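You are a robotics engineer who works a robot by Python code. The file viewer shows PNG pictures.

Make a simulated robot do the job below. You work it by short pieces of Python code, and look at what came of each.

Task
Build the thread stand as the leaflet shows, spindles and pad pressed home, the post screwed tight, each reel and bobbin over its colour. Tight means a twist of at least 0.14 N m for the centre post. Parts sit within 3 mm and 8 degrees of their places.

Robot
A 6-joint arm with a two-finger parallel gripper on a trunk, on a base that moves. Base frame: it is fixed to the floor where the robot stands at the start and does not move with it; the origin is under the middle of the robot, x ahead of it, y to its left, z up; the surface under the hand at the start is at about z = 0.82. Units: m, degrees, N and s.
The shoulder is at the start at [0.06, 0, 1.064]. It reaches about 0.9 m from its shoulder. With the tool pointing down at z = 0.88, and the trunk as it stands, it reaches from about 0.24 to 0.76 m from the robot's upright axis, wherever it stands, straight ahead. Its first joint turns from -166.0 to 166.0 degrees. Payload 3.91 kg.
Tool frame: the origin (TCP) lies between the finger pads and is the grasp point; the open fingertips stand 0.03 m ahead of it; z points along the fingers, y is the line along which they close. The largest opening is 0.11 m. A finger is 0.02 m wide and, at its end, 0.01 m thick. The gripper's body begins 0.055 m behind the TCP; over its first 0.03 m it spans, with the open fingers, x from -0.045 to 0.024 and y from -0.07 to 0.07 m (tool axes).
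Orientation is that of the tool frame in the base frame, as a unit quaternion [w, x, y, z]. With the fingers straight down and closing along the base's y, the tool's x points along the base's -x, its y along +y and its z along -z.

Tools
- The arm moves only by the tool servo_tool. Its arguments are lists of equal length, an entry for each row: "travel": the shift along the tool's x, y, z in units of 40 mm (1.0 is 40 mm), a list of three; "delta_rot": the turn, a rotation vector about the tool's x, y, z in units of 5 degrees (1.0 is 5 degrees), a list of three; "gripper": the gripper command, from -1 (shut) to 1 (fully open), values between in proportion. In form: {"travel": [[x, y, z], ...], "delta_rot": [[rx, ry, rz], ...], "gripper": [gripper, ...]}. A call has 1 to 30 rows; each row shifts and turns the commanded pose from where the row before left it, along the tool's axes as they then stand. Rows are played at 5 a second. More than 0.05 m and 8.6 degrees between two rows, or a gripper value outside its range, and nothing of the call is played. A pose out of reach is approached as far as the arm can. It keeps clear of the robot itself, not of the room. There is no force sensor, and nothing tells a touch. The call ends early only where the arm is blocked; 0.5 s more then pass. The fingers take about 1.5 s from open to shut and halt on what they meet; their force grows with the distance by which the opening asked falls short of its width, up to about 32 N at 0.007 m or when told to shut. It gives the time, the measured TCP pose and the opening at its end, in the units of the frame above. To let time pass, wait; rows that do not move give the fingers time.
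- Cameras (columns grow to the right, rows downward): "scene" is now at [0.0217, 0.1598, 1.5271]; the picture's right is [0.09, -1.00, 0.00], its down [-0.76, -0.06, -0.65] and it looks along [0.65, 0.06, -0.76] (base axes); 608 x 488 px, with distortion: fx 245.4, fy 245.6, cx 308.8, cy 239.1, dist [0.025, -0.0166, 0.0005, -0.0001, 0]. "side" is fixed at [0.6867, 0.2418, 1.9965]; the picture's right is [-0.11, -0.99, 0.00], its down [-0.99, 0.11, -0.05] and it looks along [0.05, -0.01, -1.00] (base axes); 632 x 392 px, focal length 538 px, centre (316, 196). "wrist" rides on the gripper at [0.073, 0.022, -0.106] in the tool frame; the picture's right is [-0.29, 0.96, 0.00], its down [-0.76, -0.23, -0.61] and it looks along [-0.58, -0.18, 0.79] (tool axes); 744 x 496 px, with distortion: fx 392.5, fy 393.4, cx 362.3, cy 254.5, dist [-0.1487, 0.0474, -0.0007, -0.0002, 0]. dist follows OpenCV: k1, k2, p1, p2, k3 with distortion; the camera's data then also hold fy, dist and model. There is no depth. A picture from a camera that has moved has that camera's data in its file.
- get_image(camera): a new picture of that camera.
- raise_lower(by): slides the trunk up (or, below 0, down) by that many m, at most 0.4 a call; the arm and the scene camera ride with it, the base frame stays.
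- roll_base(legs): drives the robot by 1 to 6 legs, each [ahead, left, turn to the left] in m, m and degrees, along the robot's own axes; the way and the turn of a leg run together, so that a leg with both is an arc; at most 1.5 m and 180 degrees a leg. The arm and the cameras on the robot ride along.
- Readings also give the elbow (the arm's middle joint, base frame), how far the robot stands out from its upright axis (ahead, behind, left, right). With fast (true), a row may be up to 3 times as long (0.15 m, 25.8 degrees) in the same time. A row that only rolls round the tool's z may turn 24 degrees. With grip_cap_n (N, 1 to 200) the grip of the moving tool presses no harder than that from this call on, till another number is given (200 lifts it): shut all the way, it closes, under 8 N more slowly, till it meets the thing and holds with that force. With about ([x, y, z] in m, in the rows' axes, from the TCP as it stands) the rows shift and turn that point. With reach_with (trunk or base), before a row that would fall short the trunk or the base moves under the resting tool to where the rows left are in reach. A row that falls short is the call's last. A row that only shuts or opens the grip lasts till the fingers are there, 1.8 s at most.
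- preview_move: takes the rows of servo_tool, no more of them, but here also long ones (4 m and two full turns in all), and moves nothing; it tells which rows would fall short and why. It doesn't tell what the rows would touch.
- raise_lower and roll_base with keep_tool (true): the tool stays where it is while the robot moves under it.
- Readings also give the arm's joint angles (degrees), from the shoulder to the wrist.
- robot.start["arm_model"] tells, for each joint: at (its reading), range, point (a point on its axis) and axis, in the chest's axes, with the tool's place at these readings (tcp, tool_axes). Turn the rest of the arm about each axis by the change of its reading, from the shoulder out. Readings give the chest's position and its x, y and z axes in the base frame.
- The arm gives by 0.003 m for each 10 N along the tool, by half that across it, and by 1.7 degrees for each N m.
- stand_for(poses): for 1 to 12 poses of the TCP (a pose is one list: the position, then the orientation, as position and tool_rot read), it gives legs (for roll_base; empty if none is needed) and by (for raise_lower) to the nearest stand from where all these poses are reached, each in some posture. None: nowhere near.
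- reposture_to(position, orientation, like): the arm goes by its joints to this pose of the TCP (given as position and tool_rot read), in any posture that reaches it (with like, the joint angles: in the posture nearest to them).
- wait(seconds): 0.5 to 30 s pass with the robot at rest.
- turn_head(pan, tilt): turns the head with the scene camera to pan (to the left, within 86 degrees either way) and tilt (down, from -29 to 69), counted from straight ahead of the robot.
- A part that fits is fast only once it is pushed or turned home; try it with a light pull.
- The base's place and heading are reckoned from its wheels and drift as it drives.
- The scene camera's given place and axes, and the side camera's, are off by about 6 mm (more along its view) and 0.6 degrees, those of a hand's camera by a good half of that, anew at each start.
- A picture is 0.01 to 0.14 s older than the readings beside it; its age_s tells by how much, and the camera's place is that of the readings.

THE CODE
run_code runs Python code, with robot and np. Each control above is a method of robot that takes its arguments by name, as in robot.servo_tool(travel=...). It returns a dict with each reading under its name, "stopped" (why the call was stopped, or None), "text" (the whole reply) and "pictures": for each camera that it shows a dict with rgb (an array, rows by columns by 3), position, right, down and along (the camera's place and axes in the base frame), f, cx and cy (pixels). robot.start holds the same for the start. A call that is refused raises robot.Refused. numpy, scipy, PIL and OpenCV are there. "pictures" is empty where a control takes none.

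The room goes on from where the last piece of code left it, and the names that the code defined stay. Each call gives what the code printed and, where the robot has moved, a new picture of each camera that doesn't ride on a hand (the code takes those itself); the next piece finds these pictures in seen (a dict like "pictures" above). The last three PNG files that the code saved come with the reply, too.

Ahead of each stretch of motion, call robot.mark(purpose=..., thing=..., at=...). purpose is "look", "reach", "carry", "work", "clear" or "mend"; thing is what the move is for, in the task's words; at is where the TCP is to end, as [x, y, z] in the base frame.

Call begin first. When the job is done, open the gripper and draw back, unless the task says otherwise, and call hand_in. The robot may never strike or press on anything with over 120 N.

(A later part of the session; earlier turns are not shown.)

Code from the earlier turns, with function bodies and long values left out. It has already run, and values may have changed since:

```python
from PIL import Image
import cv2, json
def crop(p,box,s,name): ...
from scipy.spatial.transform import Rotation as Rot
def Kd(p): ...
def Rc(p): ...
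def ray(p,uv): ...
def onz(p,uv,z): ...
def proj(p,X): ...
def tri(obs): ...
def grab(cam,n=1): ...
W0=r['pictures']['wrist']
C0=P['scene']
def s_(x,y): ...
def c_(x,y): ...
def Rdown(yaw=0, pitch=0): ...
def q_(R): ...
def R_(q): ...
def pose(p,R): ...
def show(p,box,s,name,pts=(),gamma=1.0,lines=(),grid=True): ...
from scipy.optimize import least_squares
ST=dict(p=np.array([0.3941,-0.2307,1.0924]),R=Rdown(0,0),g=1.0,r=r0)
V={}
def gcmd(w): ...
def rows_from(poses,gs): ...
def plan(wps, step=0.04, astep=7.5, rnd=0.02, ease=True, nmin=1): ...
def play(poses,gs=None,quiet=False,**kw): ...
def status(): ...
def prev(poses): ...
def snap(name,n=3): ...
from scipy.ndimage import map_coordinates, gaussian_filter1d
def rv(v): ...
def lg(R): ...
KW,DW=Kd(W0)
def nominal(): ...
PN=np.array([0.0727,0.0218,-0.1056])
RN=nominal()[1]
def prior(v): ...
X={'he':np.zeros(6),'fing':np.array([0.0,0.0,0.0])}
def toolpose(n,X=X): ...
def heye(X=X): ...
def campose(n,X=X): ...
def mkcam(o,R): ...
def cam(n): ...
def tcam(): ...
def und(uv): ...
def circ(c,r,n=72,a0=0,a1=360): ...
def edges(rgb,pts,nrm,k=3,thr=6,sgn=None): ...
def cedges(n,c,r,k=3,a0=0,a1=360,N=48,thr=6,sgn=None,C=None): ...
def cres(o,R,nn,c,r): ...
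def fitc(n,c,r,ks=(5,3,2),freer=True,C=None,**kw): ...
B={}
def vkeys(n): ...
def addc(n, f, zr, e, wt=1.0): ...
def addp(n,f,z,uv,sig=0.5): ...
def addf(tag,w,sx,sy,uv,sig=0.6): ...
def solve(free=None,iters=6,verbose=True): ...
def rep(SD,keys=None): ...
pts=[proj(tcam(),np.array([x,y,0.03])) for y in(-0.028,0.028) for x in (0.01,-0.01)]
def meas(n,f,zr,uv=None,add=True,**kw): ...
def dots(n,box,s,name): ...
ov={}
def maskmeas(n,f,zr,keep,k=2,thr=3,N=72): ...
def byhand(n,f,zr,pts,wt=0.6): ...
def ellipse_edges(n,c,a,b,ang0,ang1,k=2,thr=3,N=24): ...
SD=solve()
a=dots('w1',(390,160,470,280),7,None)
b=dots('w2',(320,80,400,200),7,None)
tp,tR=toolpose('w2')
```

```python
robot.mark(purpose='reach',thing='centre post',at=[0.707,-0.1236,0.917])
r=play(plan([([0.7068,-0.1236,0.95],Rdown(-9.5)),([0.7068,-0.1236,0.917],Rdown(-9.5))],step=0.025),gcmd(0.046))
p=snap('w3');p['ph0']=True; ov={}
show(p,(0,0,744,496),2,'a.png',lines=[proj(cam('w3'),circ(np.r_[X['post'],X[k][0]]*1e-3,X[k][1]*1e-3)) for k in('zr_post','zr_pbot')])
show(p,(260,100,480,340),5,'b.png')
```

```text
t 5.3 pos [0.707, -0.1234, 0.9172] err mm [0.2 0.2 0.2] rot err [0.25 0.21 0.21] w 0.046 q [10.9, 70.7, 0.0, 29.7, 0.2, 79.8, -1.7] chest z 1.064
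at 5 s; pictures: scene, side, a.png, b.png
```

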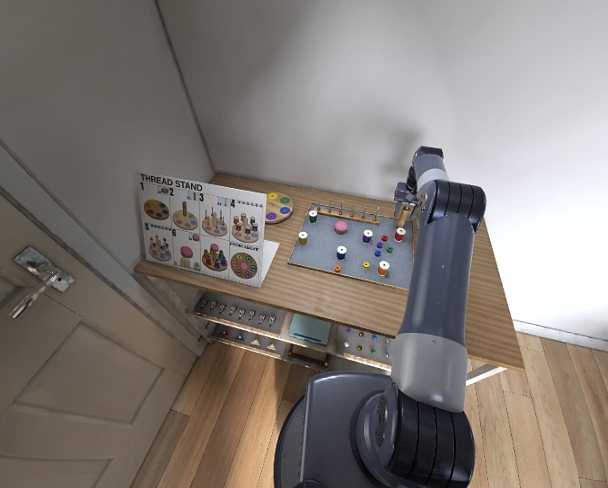

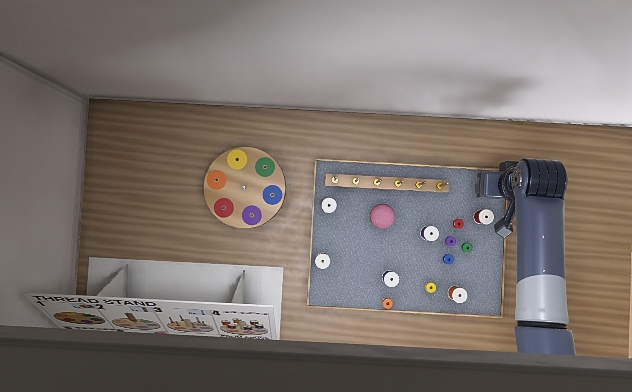

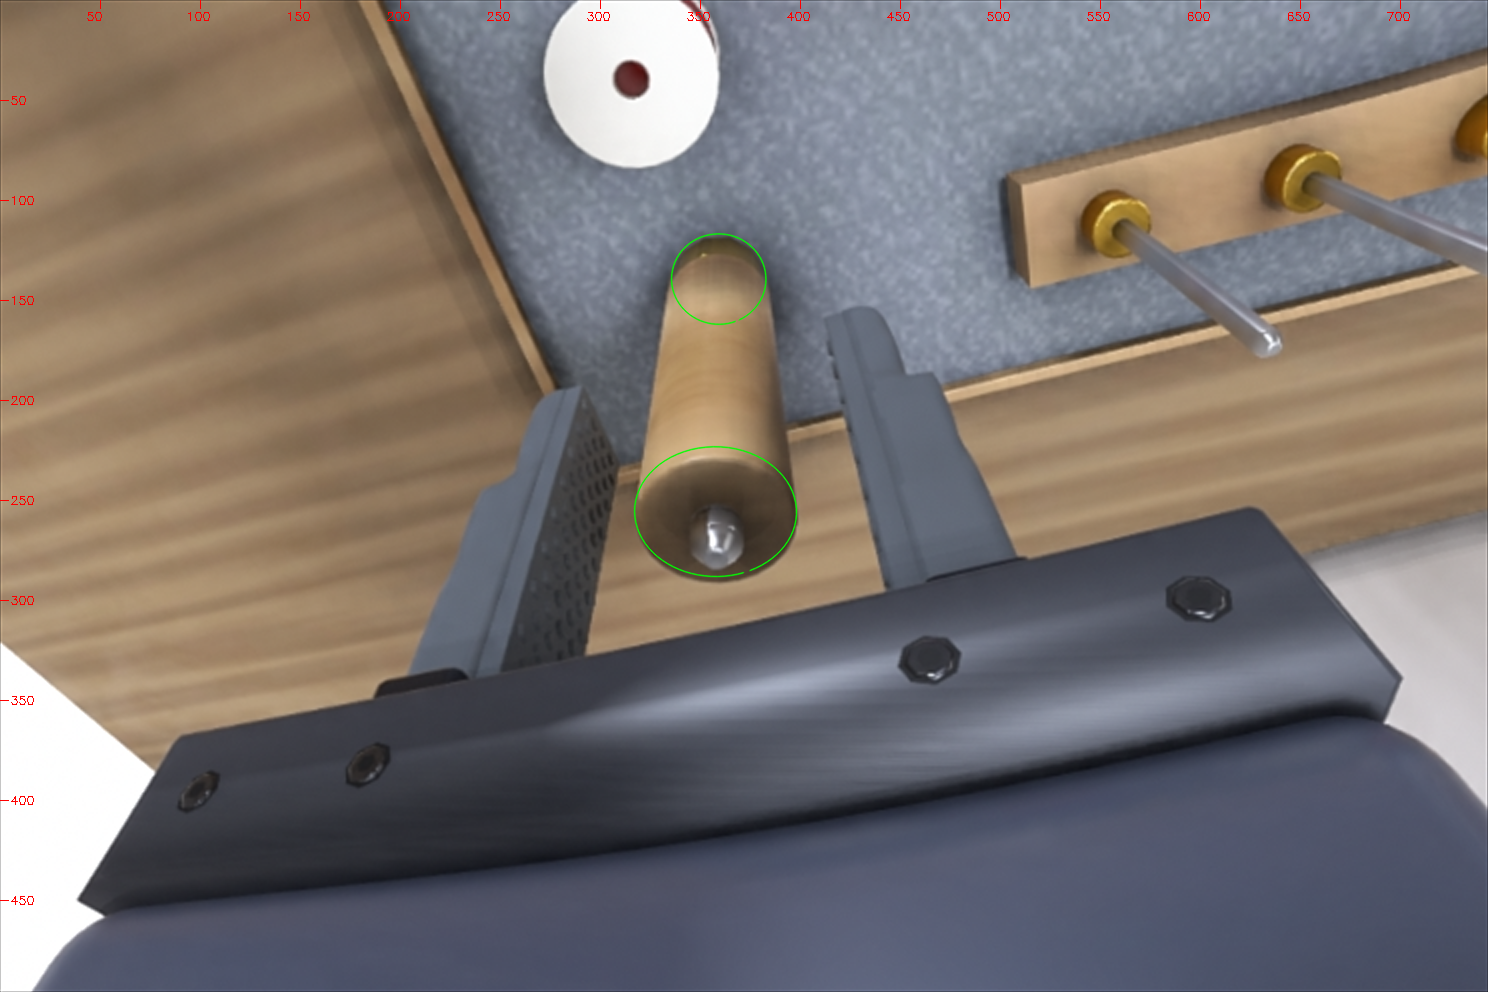

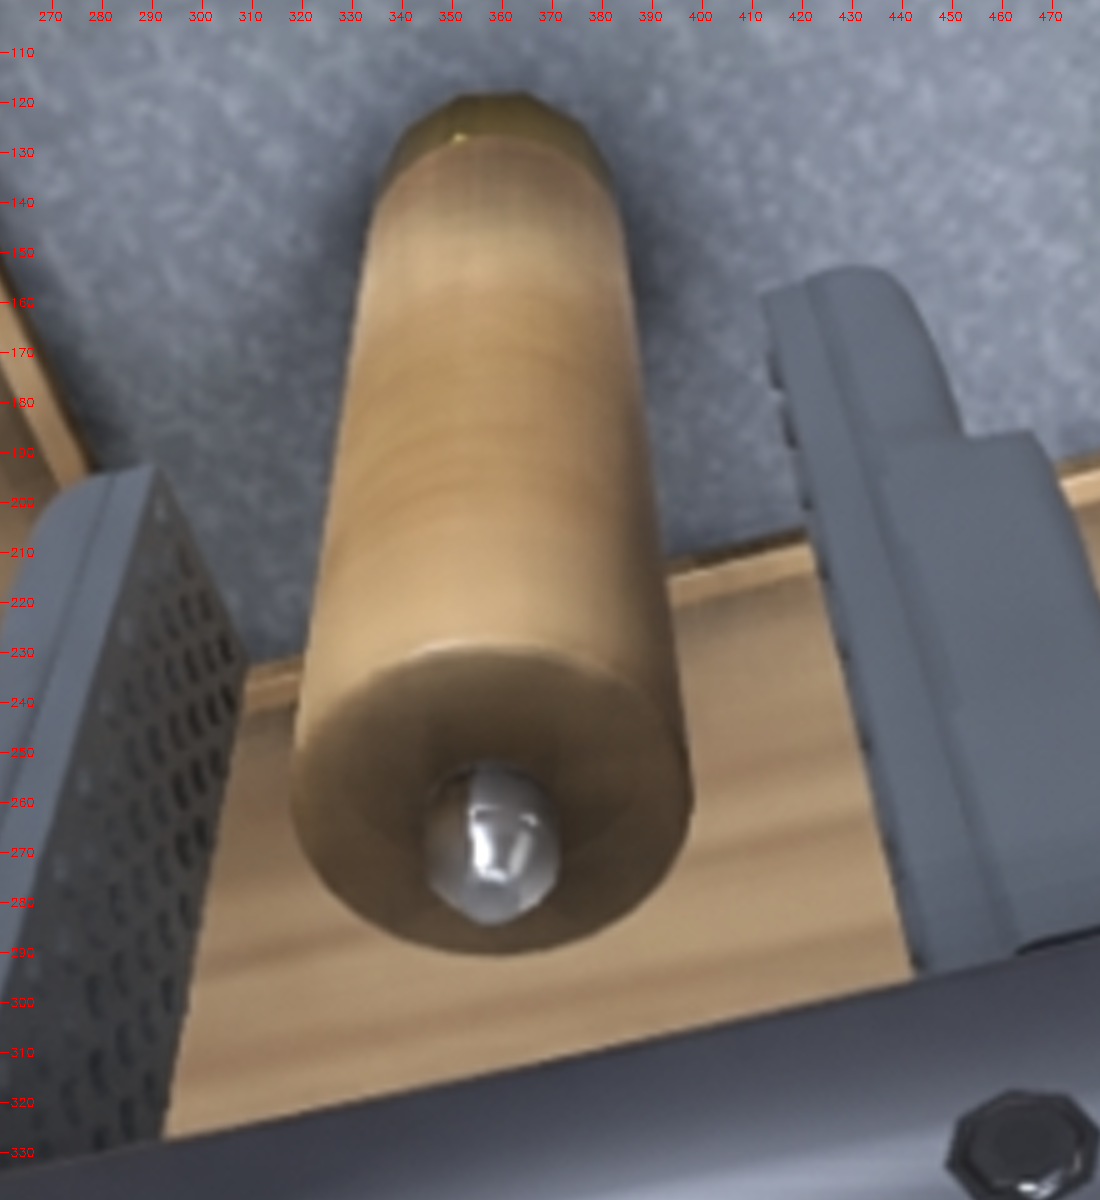

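```python
ov={}
addf('w3',0.046,1,-1,(290.5,192));addf('w3',0.046,1,1,(411.5,159.2))
meas('w3','r_red','zr_reel',(315.5,39),ks=(3,2))
meas('w3','s6','zr_col',(559.5,113.5),ks=(2,1.5));meas('w3','s5','zr_col',(656,90.5),ks=(2,1.5))
addp('w3','s6','z_tip',(635,171),1.5)
byhand('w3','post','zr_post',ellipse_edges('w3',(358,259.5),40.3,31,0,180),1)
byhand('w3','post','zr_pbot',ellipse_edges('w3',(359,140.5),23,23,215,335),0.5)
# felt texture: dense tracks on the tray floor
X['z_floor']=np.array([823.7])
def ortho(n,x0,y0,w,h,z,res):
    gx,gy=np.meshgrid(x0+np.arange(w)*res,y0+np.arange(h)*res); uv=proj(cam(n),np.c_[gx.ravel(),gy.ravel(),np.full(gx.size,z)]).astype(np.float32).reshape(h,w,2)
    g=cv2.cvtColor(V[n]['rgb'],cv2.COLOR_RGB2GRAY).astype(np.float32)
    return cv2.remap(g,uv[...,0],uv[...,1],cv2.INTER_CUBIC)
def tex(na,nb,pts,zk,half=14,srch=8,res=0.0005,minc=0.7):
    z=X[zk][0]*1e-3; A=[];Bq=[]
    for c in pts:
        ua,ub=proj(cam(na),np.r_[c,z]),proj(cam(nb),np.r_[c,z])
        if min(ua.min(),ub.min())<18 or max(ua[0],ub[0])>725 or max(ua[1],ub[1])>270: continue
        a=ortho(na,c[0]-half*res,c[1]-half*res,2*half+1,2*half+1,z,res); b=ortho(nb,c[0]-(half+srch)*res,c[1]-(half+srch)*res,2*(half+srch)+1,2*(half+srch)+1,z,res)
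        if a.std()>9 or b[srch:-srch,srch:-srch].std()>9: continue
        hp=lambda i:cv2.GaussianBlur(i,(0,0),0.8)-cv2.GaussianBlur(i,(0,0),4)
        m=cv2.matchTemplate(hp(b),hp(a),cv2.TM_CCOEFF_NORMED); j,i=np.unravel_index(m.argmax(),m.shape)
        if m[j,i]<minc or min(i,j)==0 or max(i,j)==2*srch: continue
        sp=lambda a,b,c:0.5*(a-c)/(a-2*b+c)
        d=(np.array([i+sp(*m[j,i-1:i+2]),j+sp(*m[j-1:j+2,i])])-srch)*res
        A.append(ua);Bq.append(proj(cam(nb),np.r_[c+d,z]))
    print(na,nb,'tex',len(A))
    if len(A)<3: return
    A,Bq=np.array(A),np.array(Bq); a,b=und(A),und(Bq); w=np.sqrt(min(1,20/len(A)))/0.15
    ov.setdefault(nb,[]).append(Bq)
    def fn(X):
        o,R=campose(na,X); d=a@R.T; Q=o+d*((X[zk][0]*1e-3-o[2])/d[:,2])[:,None]; o,R=campose(nb,X); c=(Q-o)@R
        return (w*392.5*(c[:,:2]/c[:,2:]-b[:,:2])).ravel()
    B[f'tex|{na}|{nb}']=(list(dict.fromkeys(vkeys(na)+vkeys(nb)))+[zk],fn)
SD=solve()
ang=np.radians(-9.5); UV=np.array([[np.cos(ang),np.sin(ang)],[-np.sin(ang),np.cos(ang)]])
FELT=[np.array([u,v])@UV for u in np.arange(0.47,0.75,0.012) for v in np.arange(-0.03,0.35,0.012)]
tex('w1','w2',FELT,'z_floor');tex('w2','w3',FELT,'z_floor');tex('w1','w3',FELT,'z_floor');tex('w0','w1',FELT,'z_floor')
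SD=solve();rep(SD,['he','fing','zr_reel','zr_post','zr_pbot','z_floor','zr_col','z_tip','post','v:w1','v:w2','v:w3'])
tp,tR=toolpose('w3'); print(tp,ST['p'],np.degrees(lg(tR@ST['R'].T)))
for z in (X['zr_post'][0],X['zr_pbot'][0]): print('post in tool',tR.T@(np.r_[X['post'],z]*1e-3-tp)*1e3)
dots('w3',(200,0,744,320),2.6,'a.png')
```

```text
w3 r_red zr_reel [ 651.81 -113.47  865.52] 15.93 37 0.17
w3 s6 zr_col [730.05 -28.51 842.06] 7.12 34 0.25
w3 s5 zr_col [737.63  17.24 842.06] 7.21 33 0.32
cost 274.0 worst [(5.1, 'w1|s3|zr_col'), (4.6, 'w1|s4|zr_col'), (4.5, 'w1|s5|zr_col'), (4.1, 'w3|s5|zr_col'), (4.0, 'w1|r_red|zr_reel'), (3.8, 'w0|r_ora|zr_reel')]
w1 w2 tex 14
w2 w3 tex 25
w1 w3 tex 17
w0 w1 tex 21
cost 350.2 worst [(5.1, 'w1|s3|zr_col'), (5.0, 'w1|s5|zr_col'), (4.6, 'w1|s4|zr_col'), (4.6, 'w0|r_ora|zr_reel'), (4.3, 'w3|s5|zr_col'), (4.3, 'tex|w0|w1')]
he [-1.82  1.78  1.18 -0.09  0.08  0.14] +- [0.41 0.23 0.82 0.06 0.08 0.08]
fing [-0.31  0.91 -0.06] +- [0.1  0.21 0.49]
zr_reel [867.93  15.71] +- [0.97 0.04]
zr_post [926.79  12.32] +- [0.92 0.05]
zr_pbot [827.41  12.27] +- [1.03 0.11]
z_floor [827.19] +- [0.97]
zr_col [846.36   7.05] +- [0.98 0.02]
z_tip [907.41] +- [0.99]
post [ 706.84 -123.13] +- [0.54 0.35]
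v:w1 [ 0.91  0.2   0.29  0.09 -0.09 -0.04] +- [0.31 0.28 0.29 0.06 0.06 0.05]
v:w2 [-0.57  0.4  -0.15  0.02  0.19  0.  ] +- [0.33 0.31 0.29 0.06 0.06 0.05]
v:w3 [-0.21 -0.    0.03  0.    0.03 -0.03] +- [0.33 0.31 0.31 0.06 0.06 0.05]
[ 0.707  -0.1238  0.9163] [ 0.7068 -0.1236  0.917 ] [0.2715 0.2716 0.2044]
post in tool [  0.3657   0.6852 -10.4731]
post in tool [-0.1759  0.2975 88.9024]
at 5 s; pictures: a.png
```

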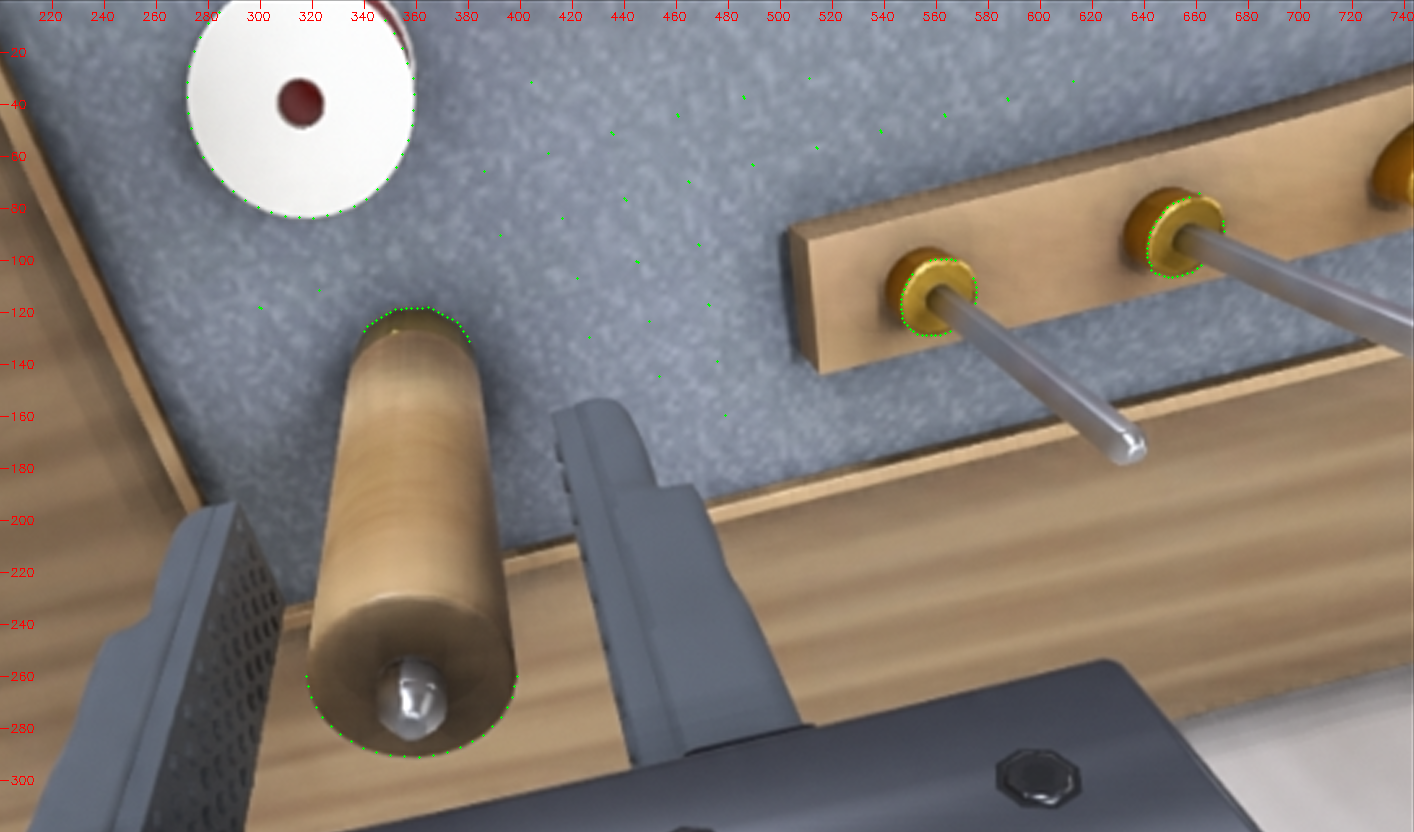

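```python
robot.mark(purpose='reach',thing='centre post',at=[0.707,-0.1236,0.917])
r=play([(ST['p'],ST['R'])],-1)
robot.mark(purpose='carry',thing='centre post',at=[0.69,-0.12,0.975])
r=play(plan([([0.7068,-0.1236,0.95],Rdown(-9.5)),([0.69,-0.12,0.975],Rdown(10))],step=0.03))
p=snap('w4');p['ph0']=True
show(p,(0,0,744,496),2,'a.png')
robot.mark(purpose='look',thing='room overhead, before raising the trunk',at=[0.69,-0.12,0.975])
r=robot.turn_head(pan=5,tilt=-25); print(r['text'])
```

```text
t 6.0 pos [0.7066, -0.1234, 0.9175] err mm [-0.2  0.2  0.5] rot err [ 0.21 -0.25  0.21] w 0.0239 q [11.0, 70.3, 0.0, 30.4, 0.3, 79.1, -1.8] chest z 1.064
t 7.5 pos [0.6903, -0.1215, 0.9744] err mm [ 0.3 -1.5 -0.6] rot err [ 0.    0.   -0.02] w 0.0239 q [10.9, 63.1, 0.0, 34.6, 0.0, 82.2, -20.8] chest z 1.064
t: 9.3
position: [0.6903, -0.1214, 0.9744]
tool_rot: [0.0, -0.087, 0.996, 0.0]
width: 0.0239
joint angles: [10.9, 63.1, 0.0, 34.6, 0.0, 82.3, -20.7]
elbow: [0.3639, -0.0601, 1.2577]
trunk travel left (down, up): [-0.504, 0.086]
robot x, y, heading: [0.0013, 0.0045, 0.1]
stands out: [0.737, 0.296, 0.296, 0.296]
chest position: [0.0012, 0.0007, 1.064]
chest axes: [[1.0, 0.0, -0.0013], [0.0, 1.0, -0.0001], [0.0013, 0.0001, 1.0]]
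head pan, tilt: [5.1, -25.0]
at 9 s; pictures: scene, side, a.png
```

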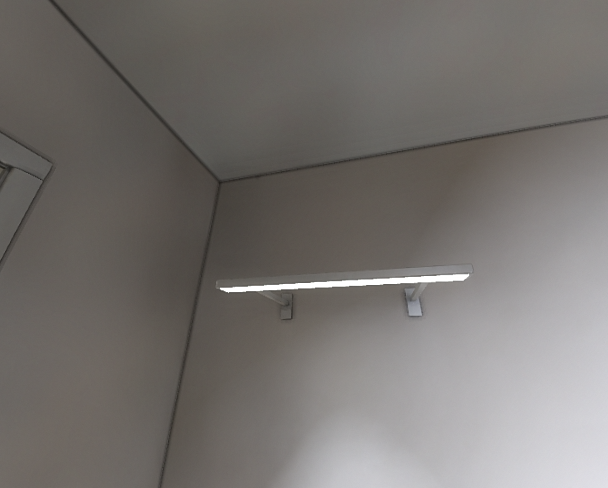

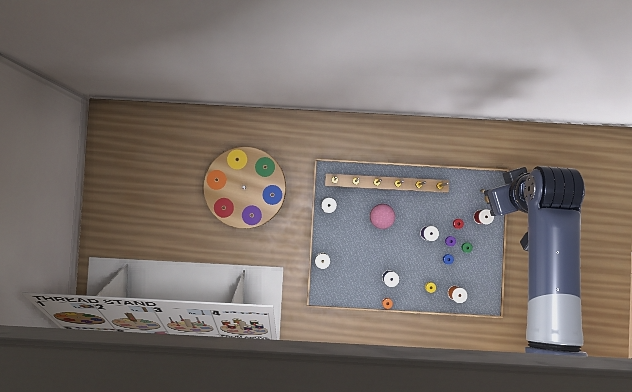

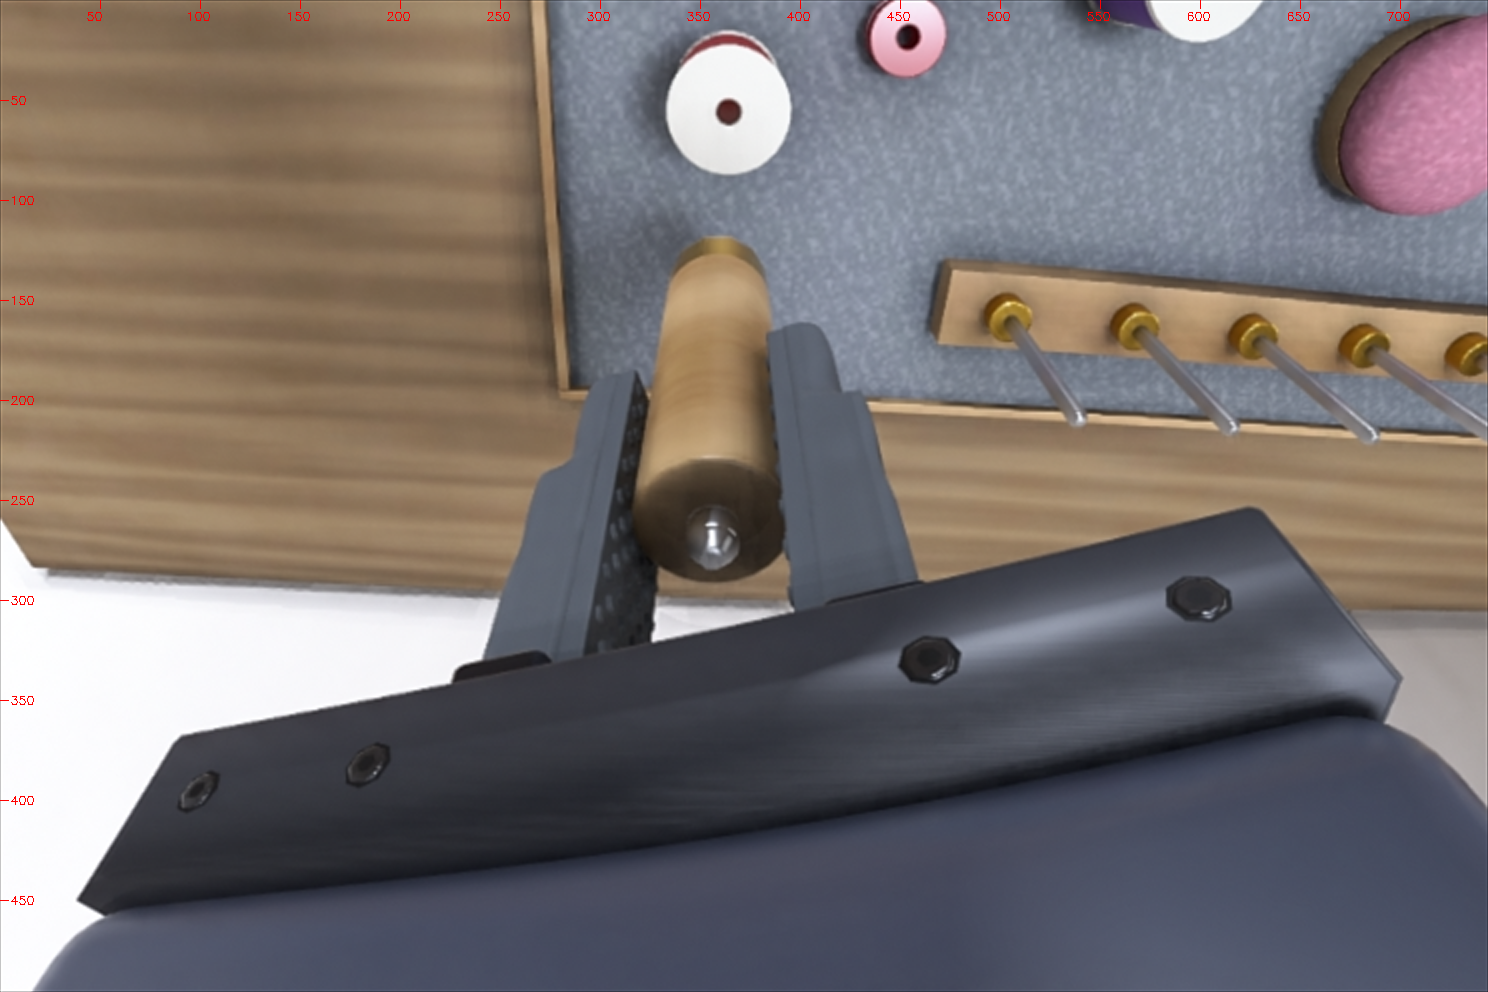

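```python
robot.mark(purpose='carry',thing='centre post',at=[0.74,0.18,1.055])
r=robot.turn_head(pan=-12,tilt=45)
r=robot.raise_lower(by=0.08); print(r['stopped'],r['position'],r['chest position'])
r=robot.roll_base(legs=[[0.049,0.30,0]]); print(r['text'])
ST['r']=r; ST['p']=np.array(r['position']); ST['R']=R_(r['tool_rot'])
p=snap('w5')
show(p,(0,0,744,496),2,'a.png')
C1=grab('scene',4)
show(C1,(120,120,420,320),5,'b.png')
```

```text
None [0.6908, -0.1203, 1.0529] [0.0017, -0.0006, 1.144]
t: 14.8
position: [0.7388, 0.1745, 1.0544]
tool_rot: [-0.001, -0.083, 0.997, 0.001]
width: 0.0239
joint angles: [10.9, 63.1, 0.0, 34.7, 0.0, 82.3, -20.7]
elbow: [0.4131, 0.2388, 1.3351]
trunk travel left (down, up): [-0.584, 0.006]
robot x, y, heading: [0.049, 0.2974, -0.2]
stands out: [0.737, 0.296, 0.296, 0.296]
chest position: [0.0504, 0.2975, 1.1442]
chest axes: [[1.0, -0.004, -0.0014], [0.004, 1.0, 0.0004], [0.0014, -0.0004, 1.0]]
head pan, tilt: [-12.0, 45.0]
at 15 s; pictures: scene, side, a.png, b.png
```

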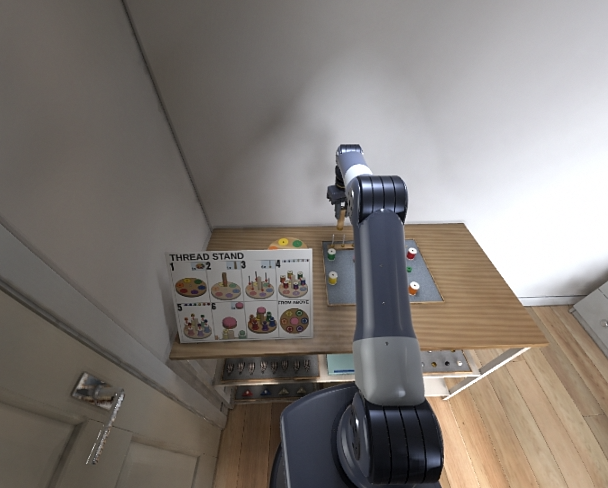

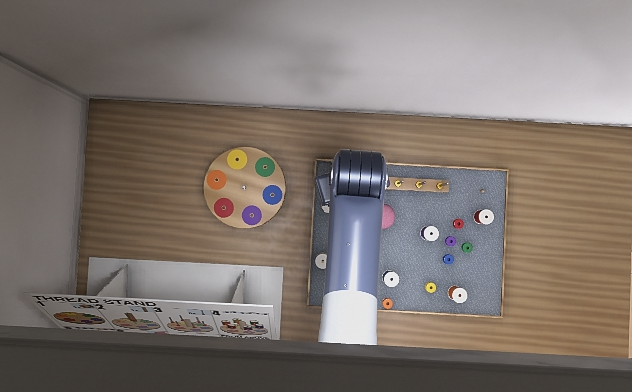

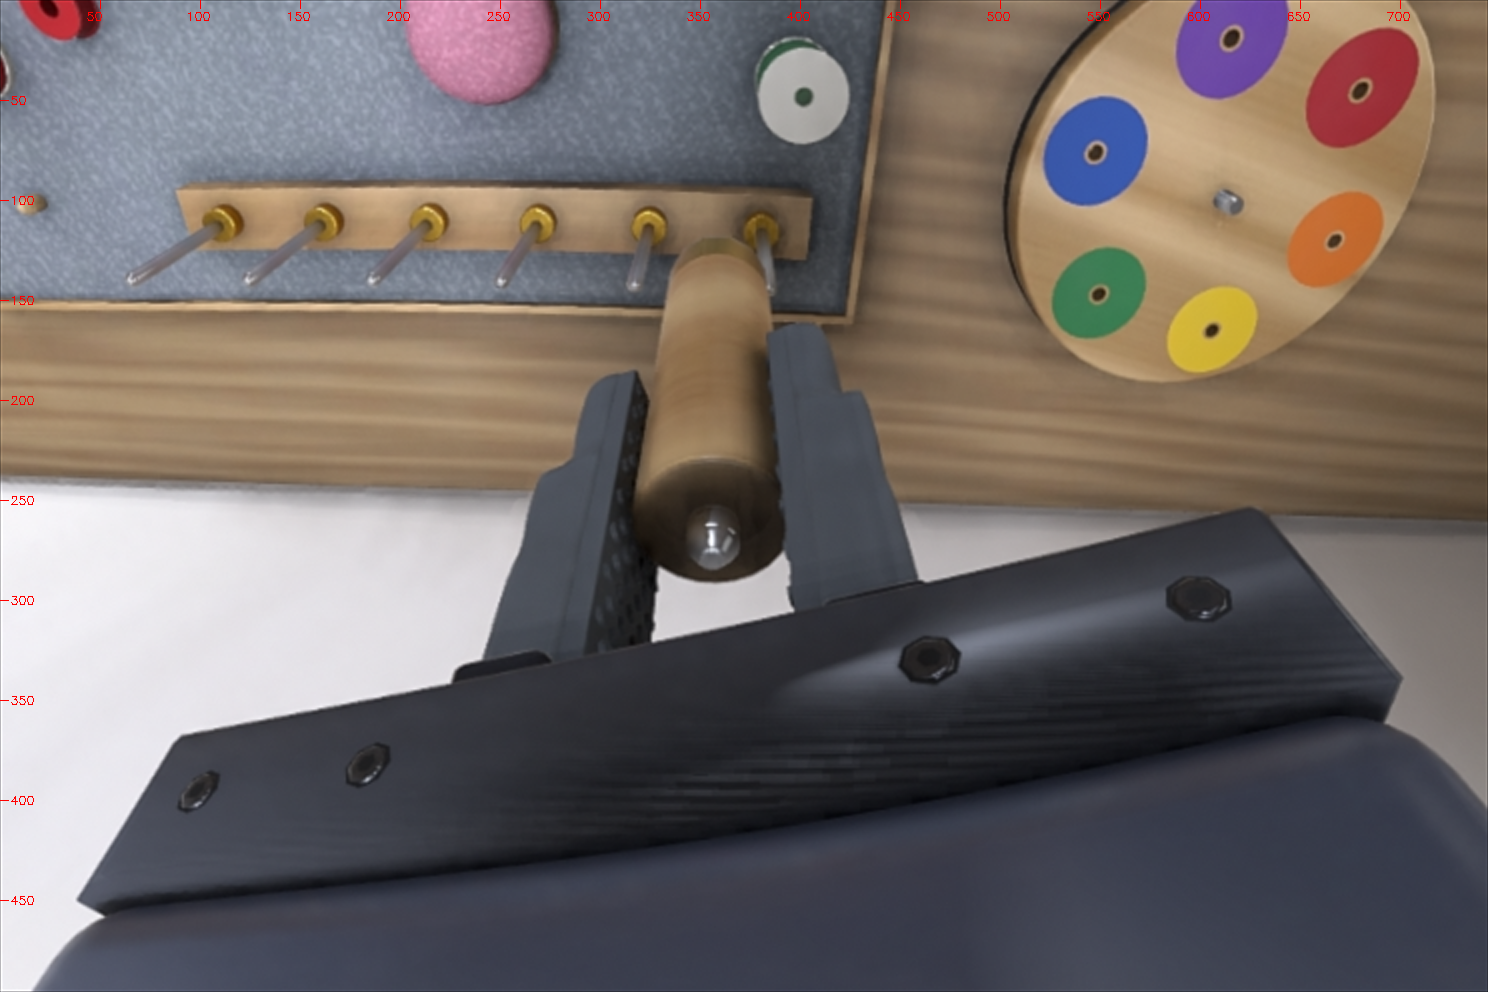

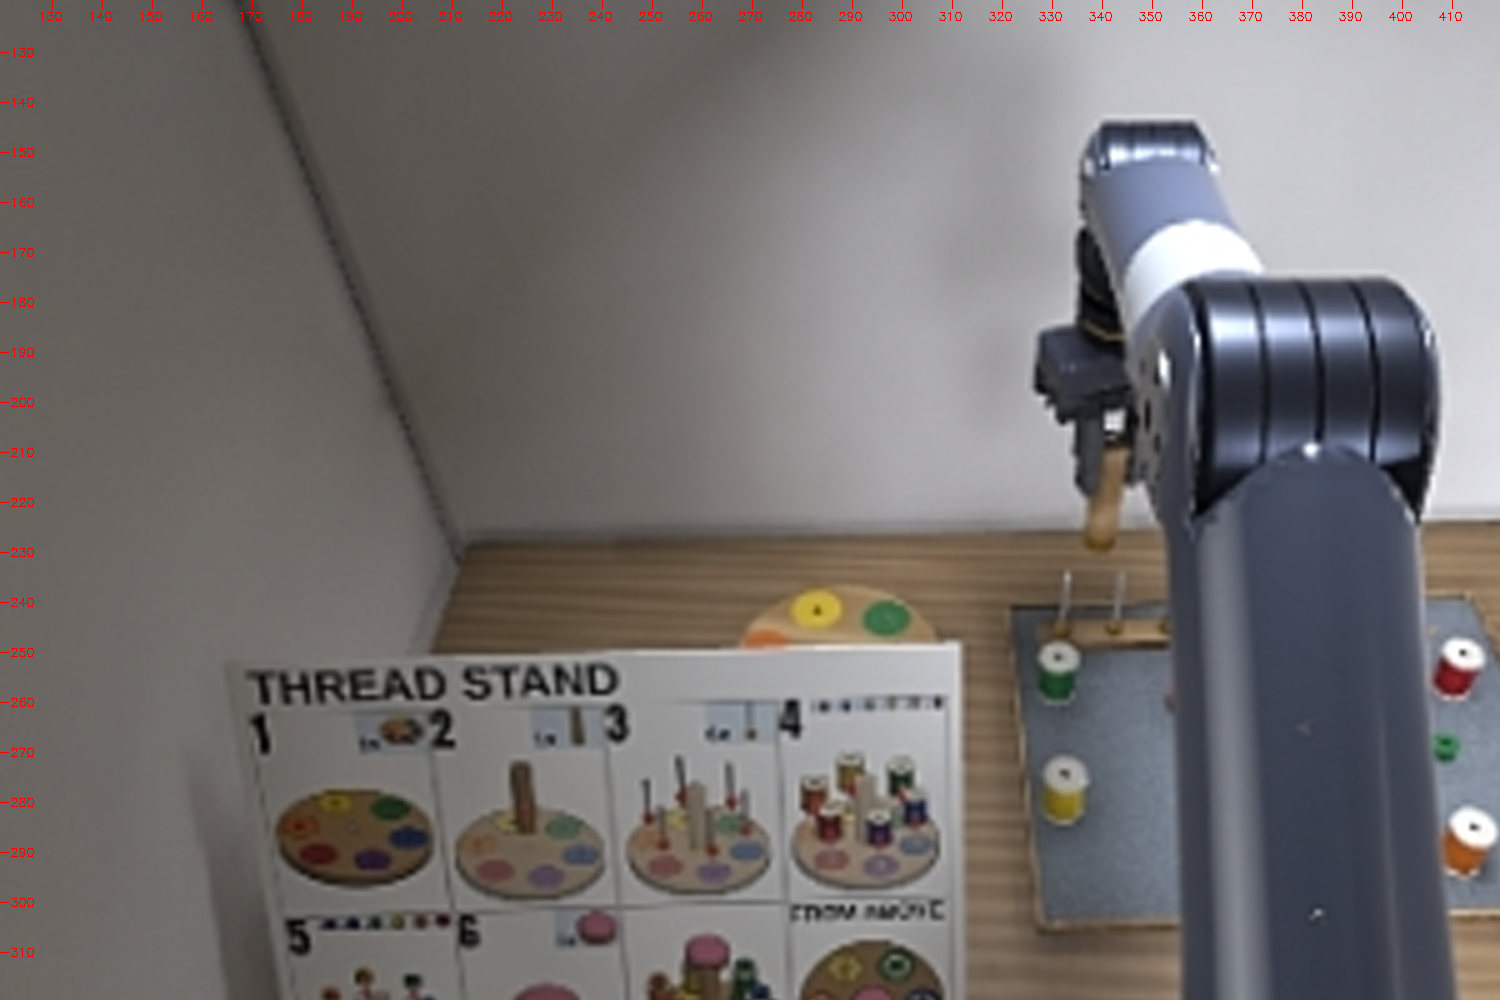

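```python
ov={}
addf('w4',0.0239,1,-1,(318.2,184.5),1);addf('w4',0.0239,1,1,(382.8,167),1)
meas('w4','r_red','zr_reel',(364,55.5),ks=(3,2));meas('w4','b_red','zr_bob',(453.7,18),ks=(2,1.5))
for f in('s6','s5','s4','s3'): meas('w4',f,'zr_col',ks=(2,1.5))
tex('w1','w4',FELT,'z_floor');tex('w3','w4',FELT,'z_floor')
SD=solve()
X['ph0']=np.zeros(6); B['ph0']=(['ph0'],lambda X:X['ph0']/np.array([10,10,0.7,.05,.05,1]))
for f,a in [('s6',(110,112)),('s5',(160.5,111.5)),('s4',(213.3,112)),('s3',(268.3,113)),('s2',(324,114.5)),('s1',(380.7,116.5))]: meas('w5',f,'zr_col',a,ks=(1.5,1.5))
meas('w5','r_grn','zr_reel',(401.7,48),ks=(2,2))
X['zr_patch']=np.array([845.,20.]);X['zr_hole']=np.array([845.,2.7])
for f,a in [('h_pur',(616,18.5)),('h_red',(680,45)),('h_blu',(547.7,76)),('h_ora',(667,120)),('h_grn',(549.3,147)),('h_yel',(605.7,165))]: meas('w5',f,'zr_patch',a,ks=(3,2))
B['pz']=(['zr_patch'],lambda X:(X['zr_patch'][:1]-843)/4)
SD=solve()
tex('w1','w5',FELT,'z_floor');tex('w4','w5',FELT,'z_floor')
SD=solve(); rep(SD)
dots('w5',(490,0,744,200),5.5,'a.png')
show(C1,(160,240,325,350),9,'b.png',grid=False,gamma=0.7)
C1b=C1
print(tri([(C1,np.array([311.7,248.2])),(C0,np.array([266.3,193.7]))]))
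```

```text
w4 r_red zr_reel [ 652.17 -113.88  867.93] 15.64 47 0.11
w4 b_red zr_bob [644.17 -60.27 825.43] 10.82 37 0.12
w4 s6 zr_col [728.57 -31.28 846.36] 7.08 37 0.25
w4 s5 zr_col [735.9   13.18 846.36] 7.13 34 0.26
w4 s4 zr_col [743.38  57.52 846.36] 7.2 32 0.29
w4 s3 zr_col [751.33 101.57 846.36] 6.74 31 0.35
w1 w4 tex 63
w3 w4 tex 31
cost 478.0 worst [(6.6, 'w4|s3|zr_col'), (5.2, 'w1|s3|zr_col'), (4.9, 'w1|s5|zr_col'), (4.8, 'w4|s4|zr_col'), (4.7, 'w0|r_ora|zr_reel'), (4.6, 'w1|s4|zr_col')]
w5 s6 zr_col [725.95 -34.56 845.75] 7.22 34 0.24
w5 s5 zr_col [733.66   9.75 845.75] 7.2 42 0.34
w5 s4 zr_col [741.33  54.   845.75] 7.33 39 0.28
w5 s3 zr_col [748.64  98.41 845.75] 6.94 35 0.27
w5 s2 zr_col [756.43 143.34 845.75] 6.54 40 0.22
w5 s1 zr_col [764.27 187.36 845.75] 6.98 39 0.29
w5 r_grn zr_reel [711.53 206.82 867.38] 15.68 48 0.16
w5 h_pur zr_patch [708.74 369.03 845.  ] 20.95 32 0.11
w5 h_red zr_patch [731.25 425.54 845.  ] 20.9 48 0.1
w5 h_blu zr_patch [746.4 321.2 845. ] 20.88 48 0.08
w5 h_ora zr_patch [791.4  434.19 845.  ] 20.91 48 0.1
w5 h_grn zr_patch [806.48 329.88 845.  ] 20.85 48 0.09
w5 h_yel zr_patch [829.03 386.35 845.  ] 21.04 48 0.11
cost 659.1 worst [(8.3, 'w5|s2|zr_col'), (6.8, 'w4|s3|zr_col'), (5.8, 'w5|s4|zr_col'), (5.3, 'w1|s3|zr_col'), (5.2, 'w5|s5|zr_col'), (5.0, 'w1|s5|zr_col')]
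w1 w5 tex 57
w4 w5 tex 63
cost 682.4 worst [(8.4, 'w5|s2|zr_col'), (7.1, 'w4|s3|zr_col'), (5.6, 'w5|s4|zr_col'), (5.3, 'w1|s5|zr_col'), (5.3, 'w1|s3|zr_col'), (5.1, 'w5|s5|zr_col')]
he [-1.89  1.77  1.69 -0.07  0.03  0.15] +- [0.35 0.22 0.76 0.06 0.07 0.08]
fing [-0.35  0.8   0.03] +- [0.1  0.18 0.49]
zr_reel [866.91  15.7 ] +- [1.02 0.04]
zr_post [925.72  12.33] +- [0.96 0.05]
zr_col [845.82   7.05] +- [1.   0.02]
z_tip [906.76] +- [1.02]
zr_bob [837.45  10.33] +- [1.1  0.03]
r_red [ 649.62 -117.07] +- [0.94 0.77]
v:w1 [ 0.97  0.11  0.25  0.05 -0.08 -0.05] +- [0.28 0.25 0.25 0.05 0.05 0.04]
v:w2 [-0.35  0.23 -0.21 -0.02  0.19  0.01] +- [0.29 0.27 0.25 0.05 0.06 0.05]
r_pur [628.43   2.08] +- [0.78 0.68]
r_ora [494.79 -40.59] +- [0.89 0.89]
v:w0 [-0.05 -0.76 -0.21 -0.05 -0.08 -0.06] +- [0.45 0.44 0.39 0.05 0.07 0.05]
r_blu [544.29  96.68] +- [0.75 0.76]
post [ 704.95 -127.45] +- [0.95 0.77]
s6 [726.08 -34.52] +- [0.81 0.65]
s5 [733.63   9.87] +- [0.76 0.61]
s4 [741.23  54.23] +- [0.72 0.57]
s3 [749.    98.44] +- [0.7  0.55]
b_grn [587.46 -78.04] +- [0.9  0.78]
b_pur [605.15 -44.76] +- [0.85 0.74]
b_red [640.32 -65.85] +- [0.87 0.73]
b_yel [512.5  10.2] +- [0.85 0.87]
zr_pbot [826.29  12.24] +- [1.06 0.1 ]
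v:w3 [ 0.06 -0.24 -0.04 -0.04  0.02 -0.03] +- [0.29 0.27 0.27 0.05 0.06 0.05]
z_floor [826.04] +- [1.02]
v:w4 [-0.47  0.59  0.03  0.09 -0.01 -0.  ] +- [0.27 0.27 0.25 0.05 0.06 0.05]
ph0 [-2.19 -3.93 -0.39  0.03  0.01 -0.08] +- [0.86 0.82 0.49 0.04 0.04 0.11]
v:w5 [0.01 0.01 0.13 0.04 0.02 0.  ] +- [0.5  0.5  0.43 0.06 0.08 0.1 ]
s2 [756.75 143.3 ] +- [0.69 0.54]
s1 [764.38 187.44] +- [0.7  0.54]
r_grn [711.66 206.96] +- [0.66 0.54]
zr_patch [843.    21.06] +- [3.99 0.27]
h_pur [709.11 370.41] +- [0.95 2.47]
h_red [731.76 427.33] +- [1.2 3.2]
h_blu [747.02 322.25] +- [1.27 1.87]
h_ora [792.34 436.06] +- [1.85 3.31]
h_grn [807.52 331.  ] +- [1.97 1.98]
h_yel [830.23 387.89] +- [2.27 2.7 ]
(array([0.5446, 0.3224, 1.0942]), [array([ 0.1, -0.3]), array([-0.1,  0.3])])
at 15 s; pictures: a.png, b.png
```

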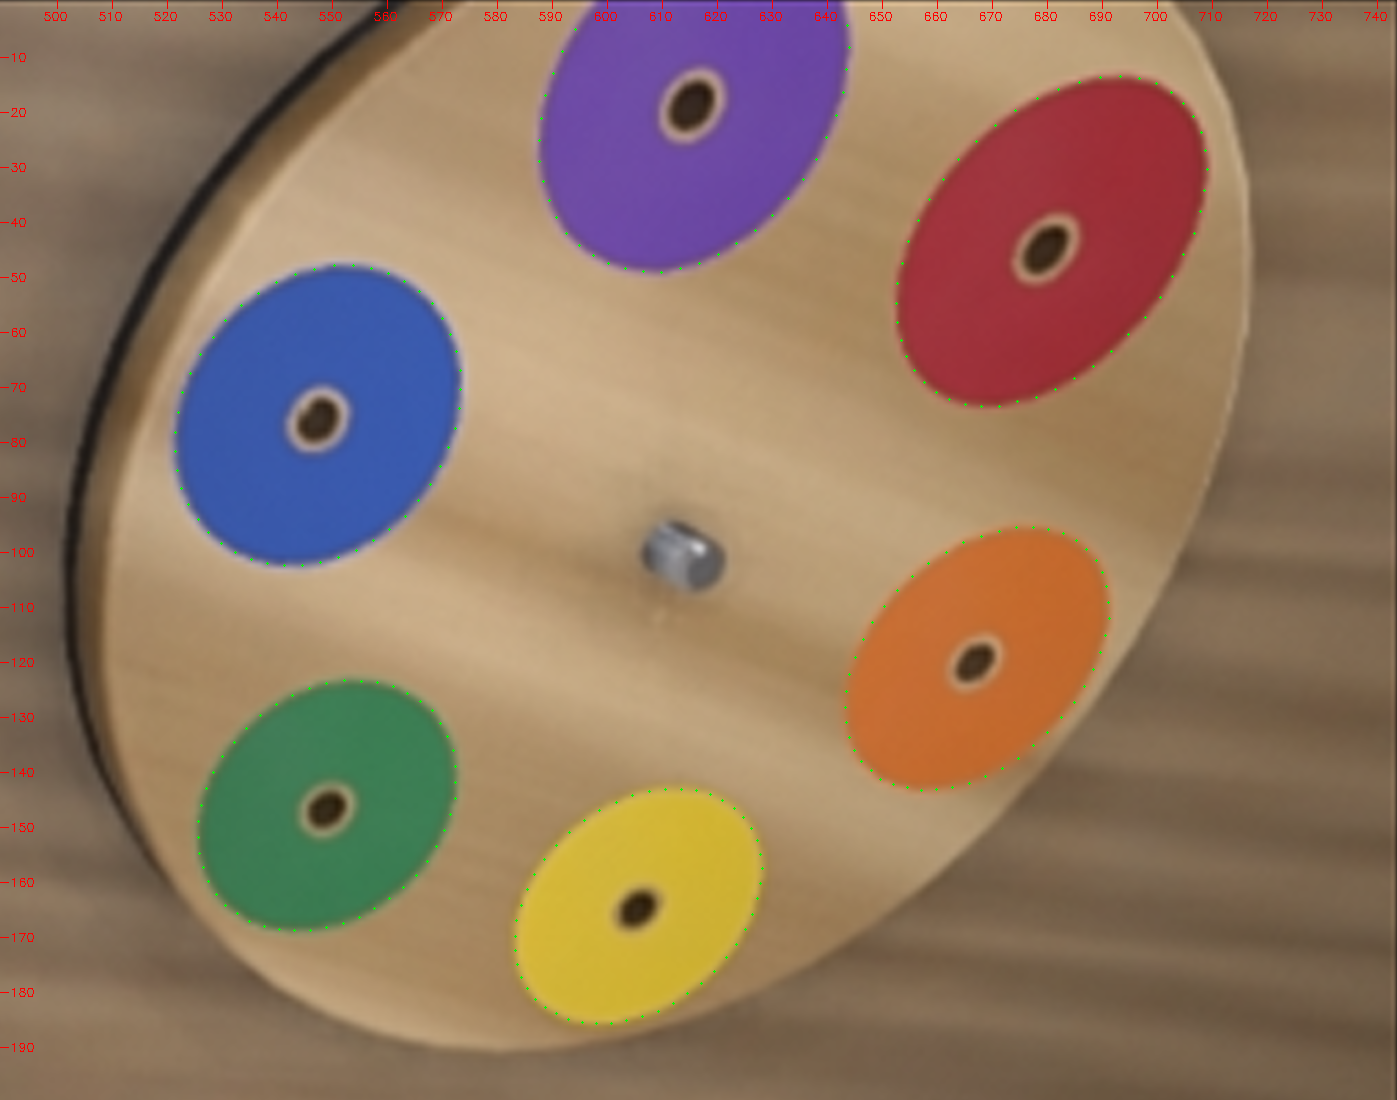

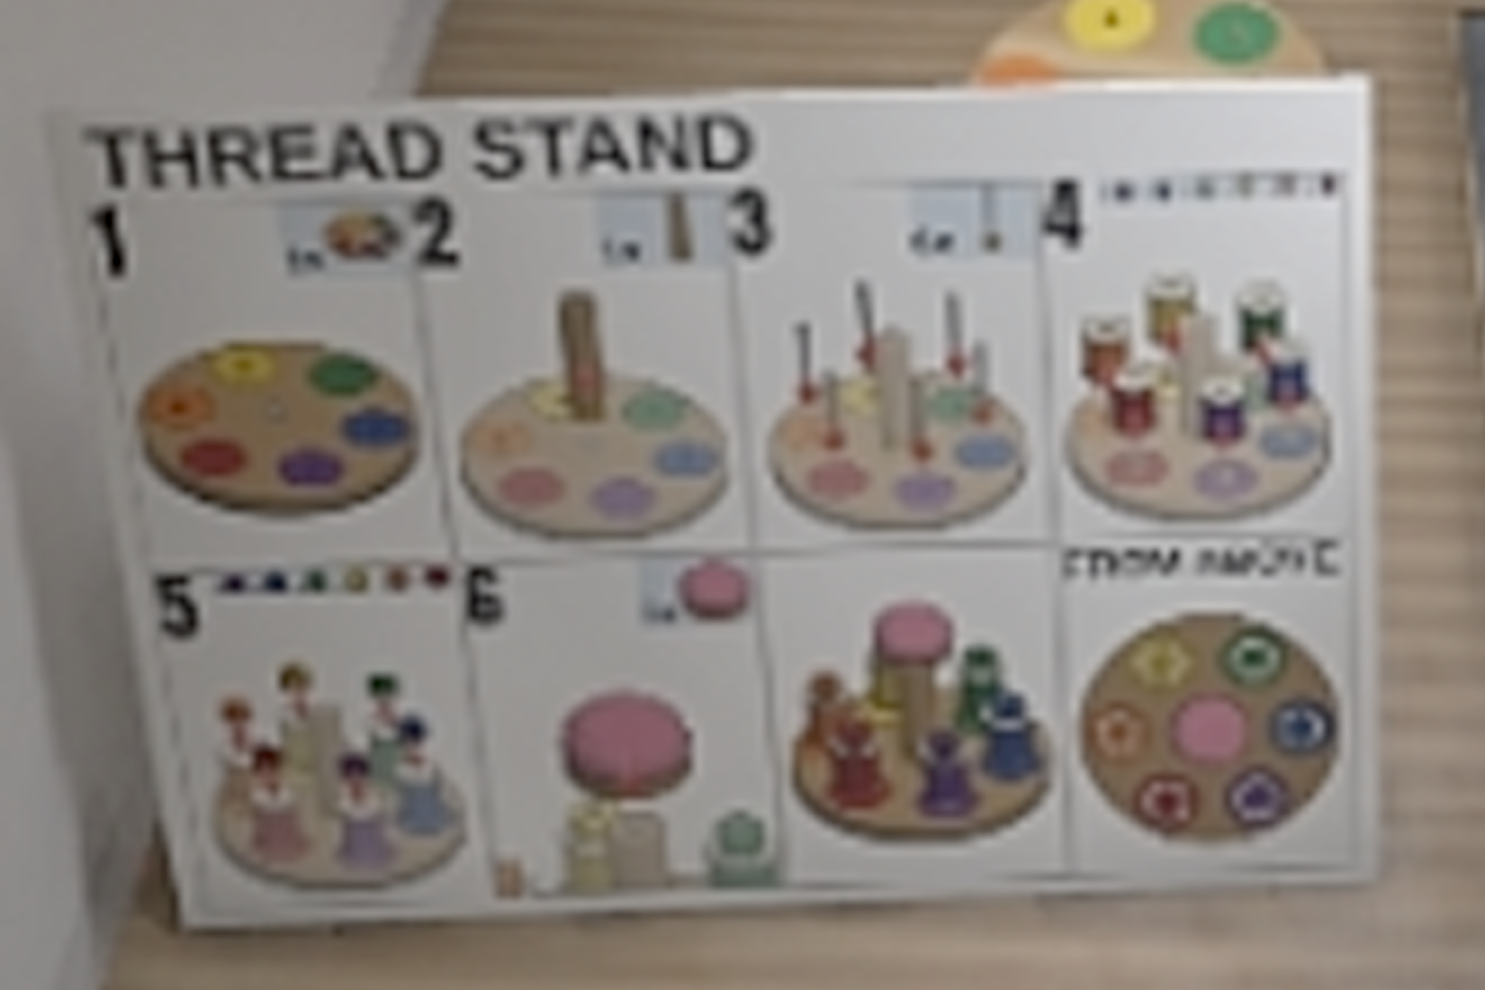

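```python
SH=np.array([0.0504+0.0596,0.2975,1.1442])
LA=np.array([0.548,0.320,1.095]); LB=LA+0.42*np.array([0.165,0.986,0])
def armgeo(p,R):
    W=np.array(p)-0.205*R[:,2]; ax=np.array([SH[0],SH[1]]); d=W-SH; h=np.hypot(*d[:2]); L=np.linalg.norm(d); e=np.r_[d[:2]/h,0]
    if L>0.699: return L,None
    a=np.arctan2(d[2],h)+np.arccos((0.3654**2+L*L-0.3373**2)/(2*0.3654*L)); E=SH+0.3654*(np.cos(a)*e+np.sin(a)*np.array([0,0,1.]))
    f=(W-E)/0.3373; nrm=np.cross(np.cross(f,[0,0,1.]),f); nrm/=np.linalg.norm(nrm); E2=E-0.03*nrm
    pts=np.r_[np.linspace(E2,W,30),np.linspace(W,W+0.1*R[:,2],8),np.linspace(SH,E,10)]; ls=np.linspace(LA,LB,60)
    return round(L,3),round(float(np.linalg.norm(pts[:,None]-ls[None],axis=2).min()-0.047),3)
HC=np.mean([X['h_'+c] for c in 'pur red blu ora grn yel'.split()],0)*1e-3; print(HC)
print(armgeo([*HC,0.925],Rdown()))
for c in 'pur red blu ora grn yel'.split(): print(c,[(t,armgeo([*(X['h_'+c]*1e-3+0.02*np.sin(np.radians(t))*np.array([-1,0])),0.905],Rdown(5,t))) for t in (0,10,15,20,25)])
robot.mark(purpose='carry',thing='centre post',at=[HC[0],HC[1],0.93])
ps=plan([([0.762,0.32,1.015],Rdown(90))],astep=8.3); print(prev(ps))
r=play(ps); p=snap('w6')
show(p,(0,0,744,496),2,'a.png')
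```

```text
[0.7697 0.3792]
(np.float64(0.665), 0.046)
pur [(0, (np.float64(0.605), 0.044)), (10, (np.float64(0.566), 0.032)), (15, (np.float64(0.547), 0.021)), (20, (np.float64(0.529), 0.008)), (25, (np.float64(0.511), -0.007))]
red [(0, (np.float64(0.636), 0.038)), (10, (np.float64(0.598), 0.032)), (15, (np.float64(0.579), 0.024)), (20, (np.float64(0.561), 0.013)), (25, (np.float64(0.544), -0.0))]
blu [(0, (np.float64(0.638), 0.047)), (10, (np.float64(0.6), 0.047)), (15, (np.float64(0.581), 0.041)), (20, (np.float64(0.563), 0.031)), (25, (np.float64(0.545), 0.019))]
ora [(0, (np.float64(0.697), -0.01)), (10, (np.float64(0.659), 0.029)), (15, (np.float64(0.64), 0.032)), (20, (np.float64(0.622), 0.029)), (25, (np.float64(0.604), 0.022))]
grn [(0, (np.float64(0.6991659360051243), None)), (10, (np.float64(0.66), 0.036)), (15, (np.float64(0.641), 0.042)), (20, (np.float64(0.623), 0.041)), (25, (np.float64(0.606), 0.036))]
yel [(0, (np.float64(0.7266854421264509), None)), (10, (np.float64(0.688), 0.008)), (15, (np.float64(0.669), 0.025)), (20, (np.float64(0.651), 0.031)), (25, (np.float64(0.633), 0.03))]
every row is in reach
t 17.8 pos [0.7616, 0.3213, 1.0153] err mm [-0.4  1.3  0.3] rot err [-0.32 -0.16  0.  ] w 0.0239 q [-2.2, 67.8, 0.0, 32.3, -0.3, 79.8, -88.0] chest z 1.1443
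at 18 s; pictures: scene, side, a.png
```

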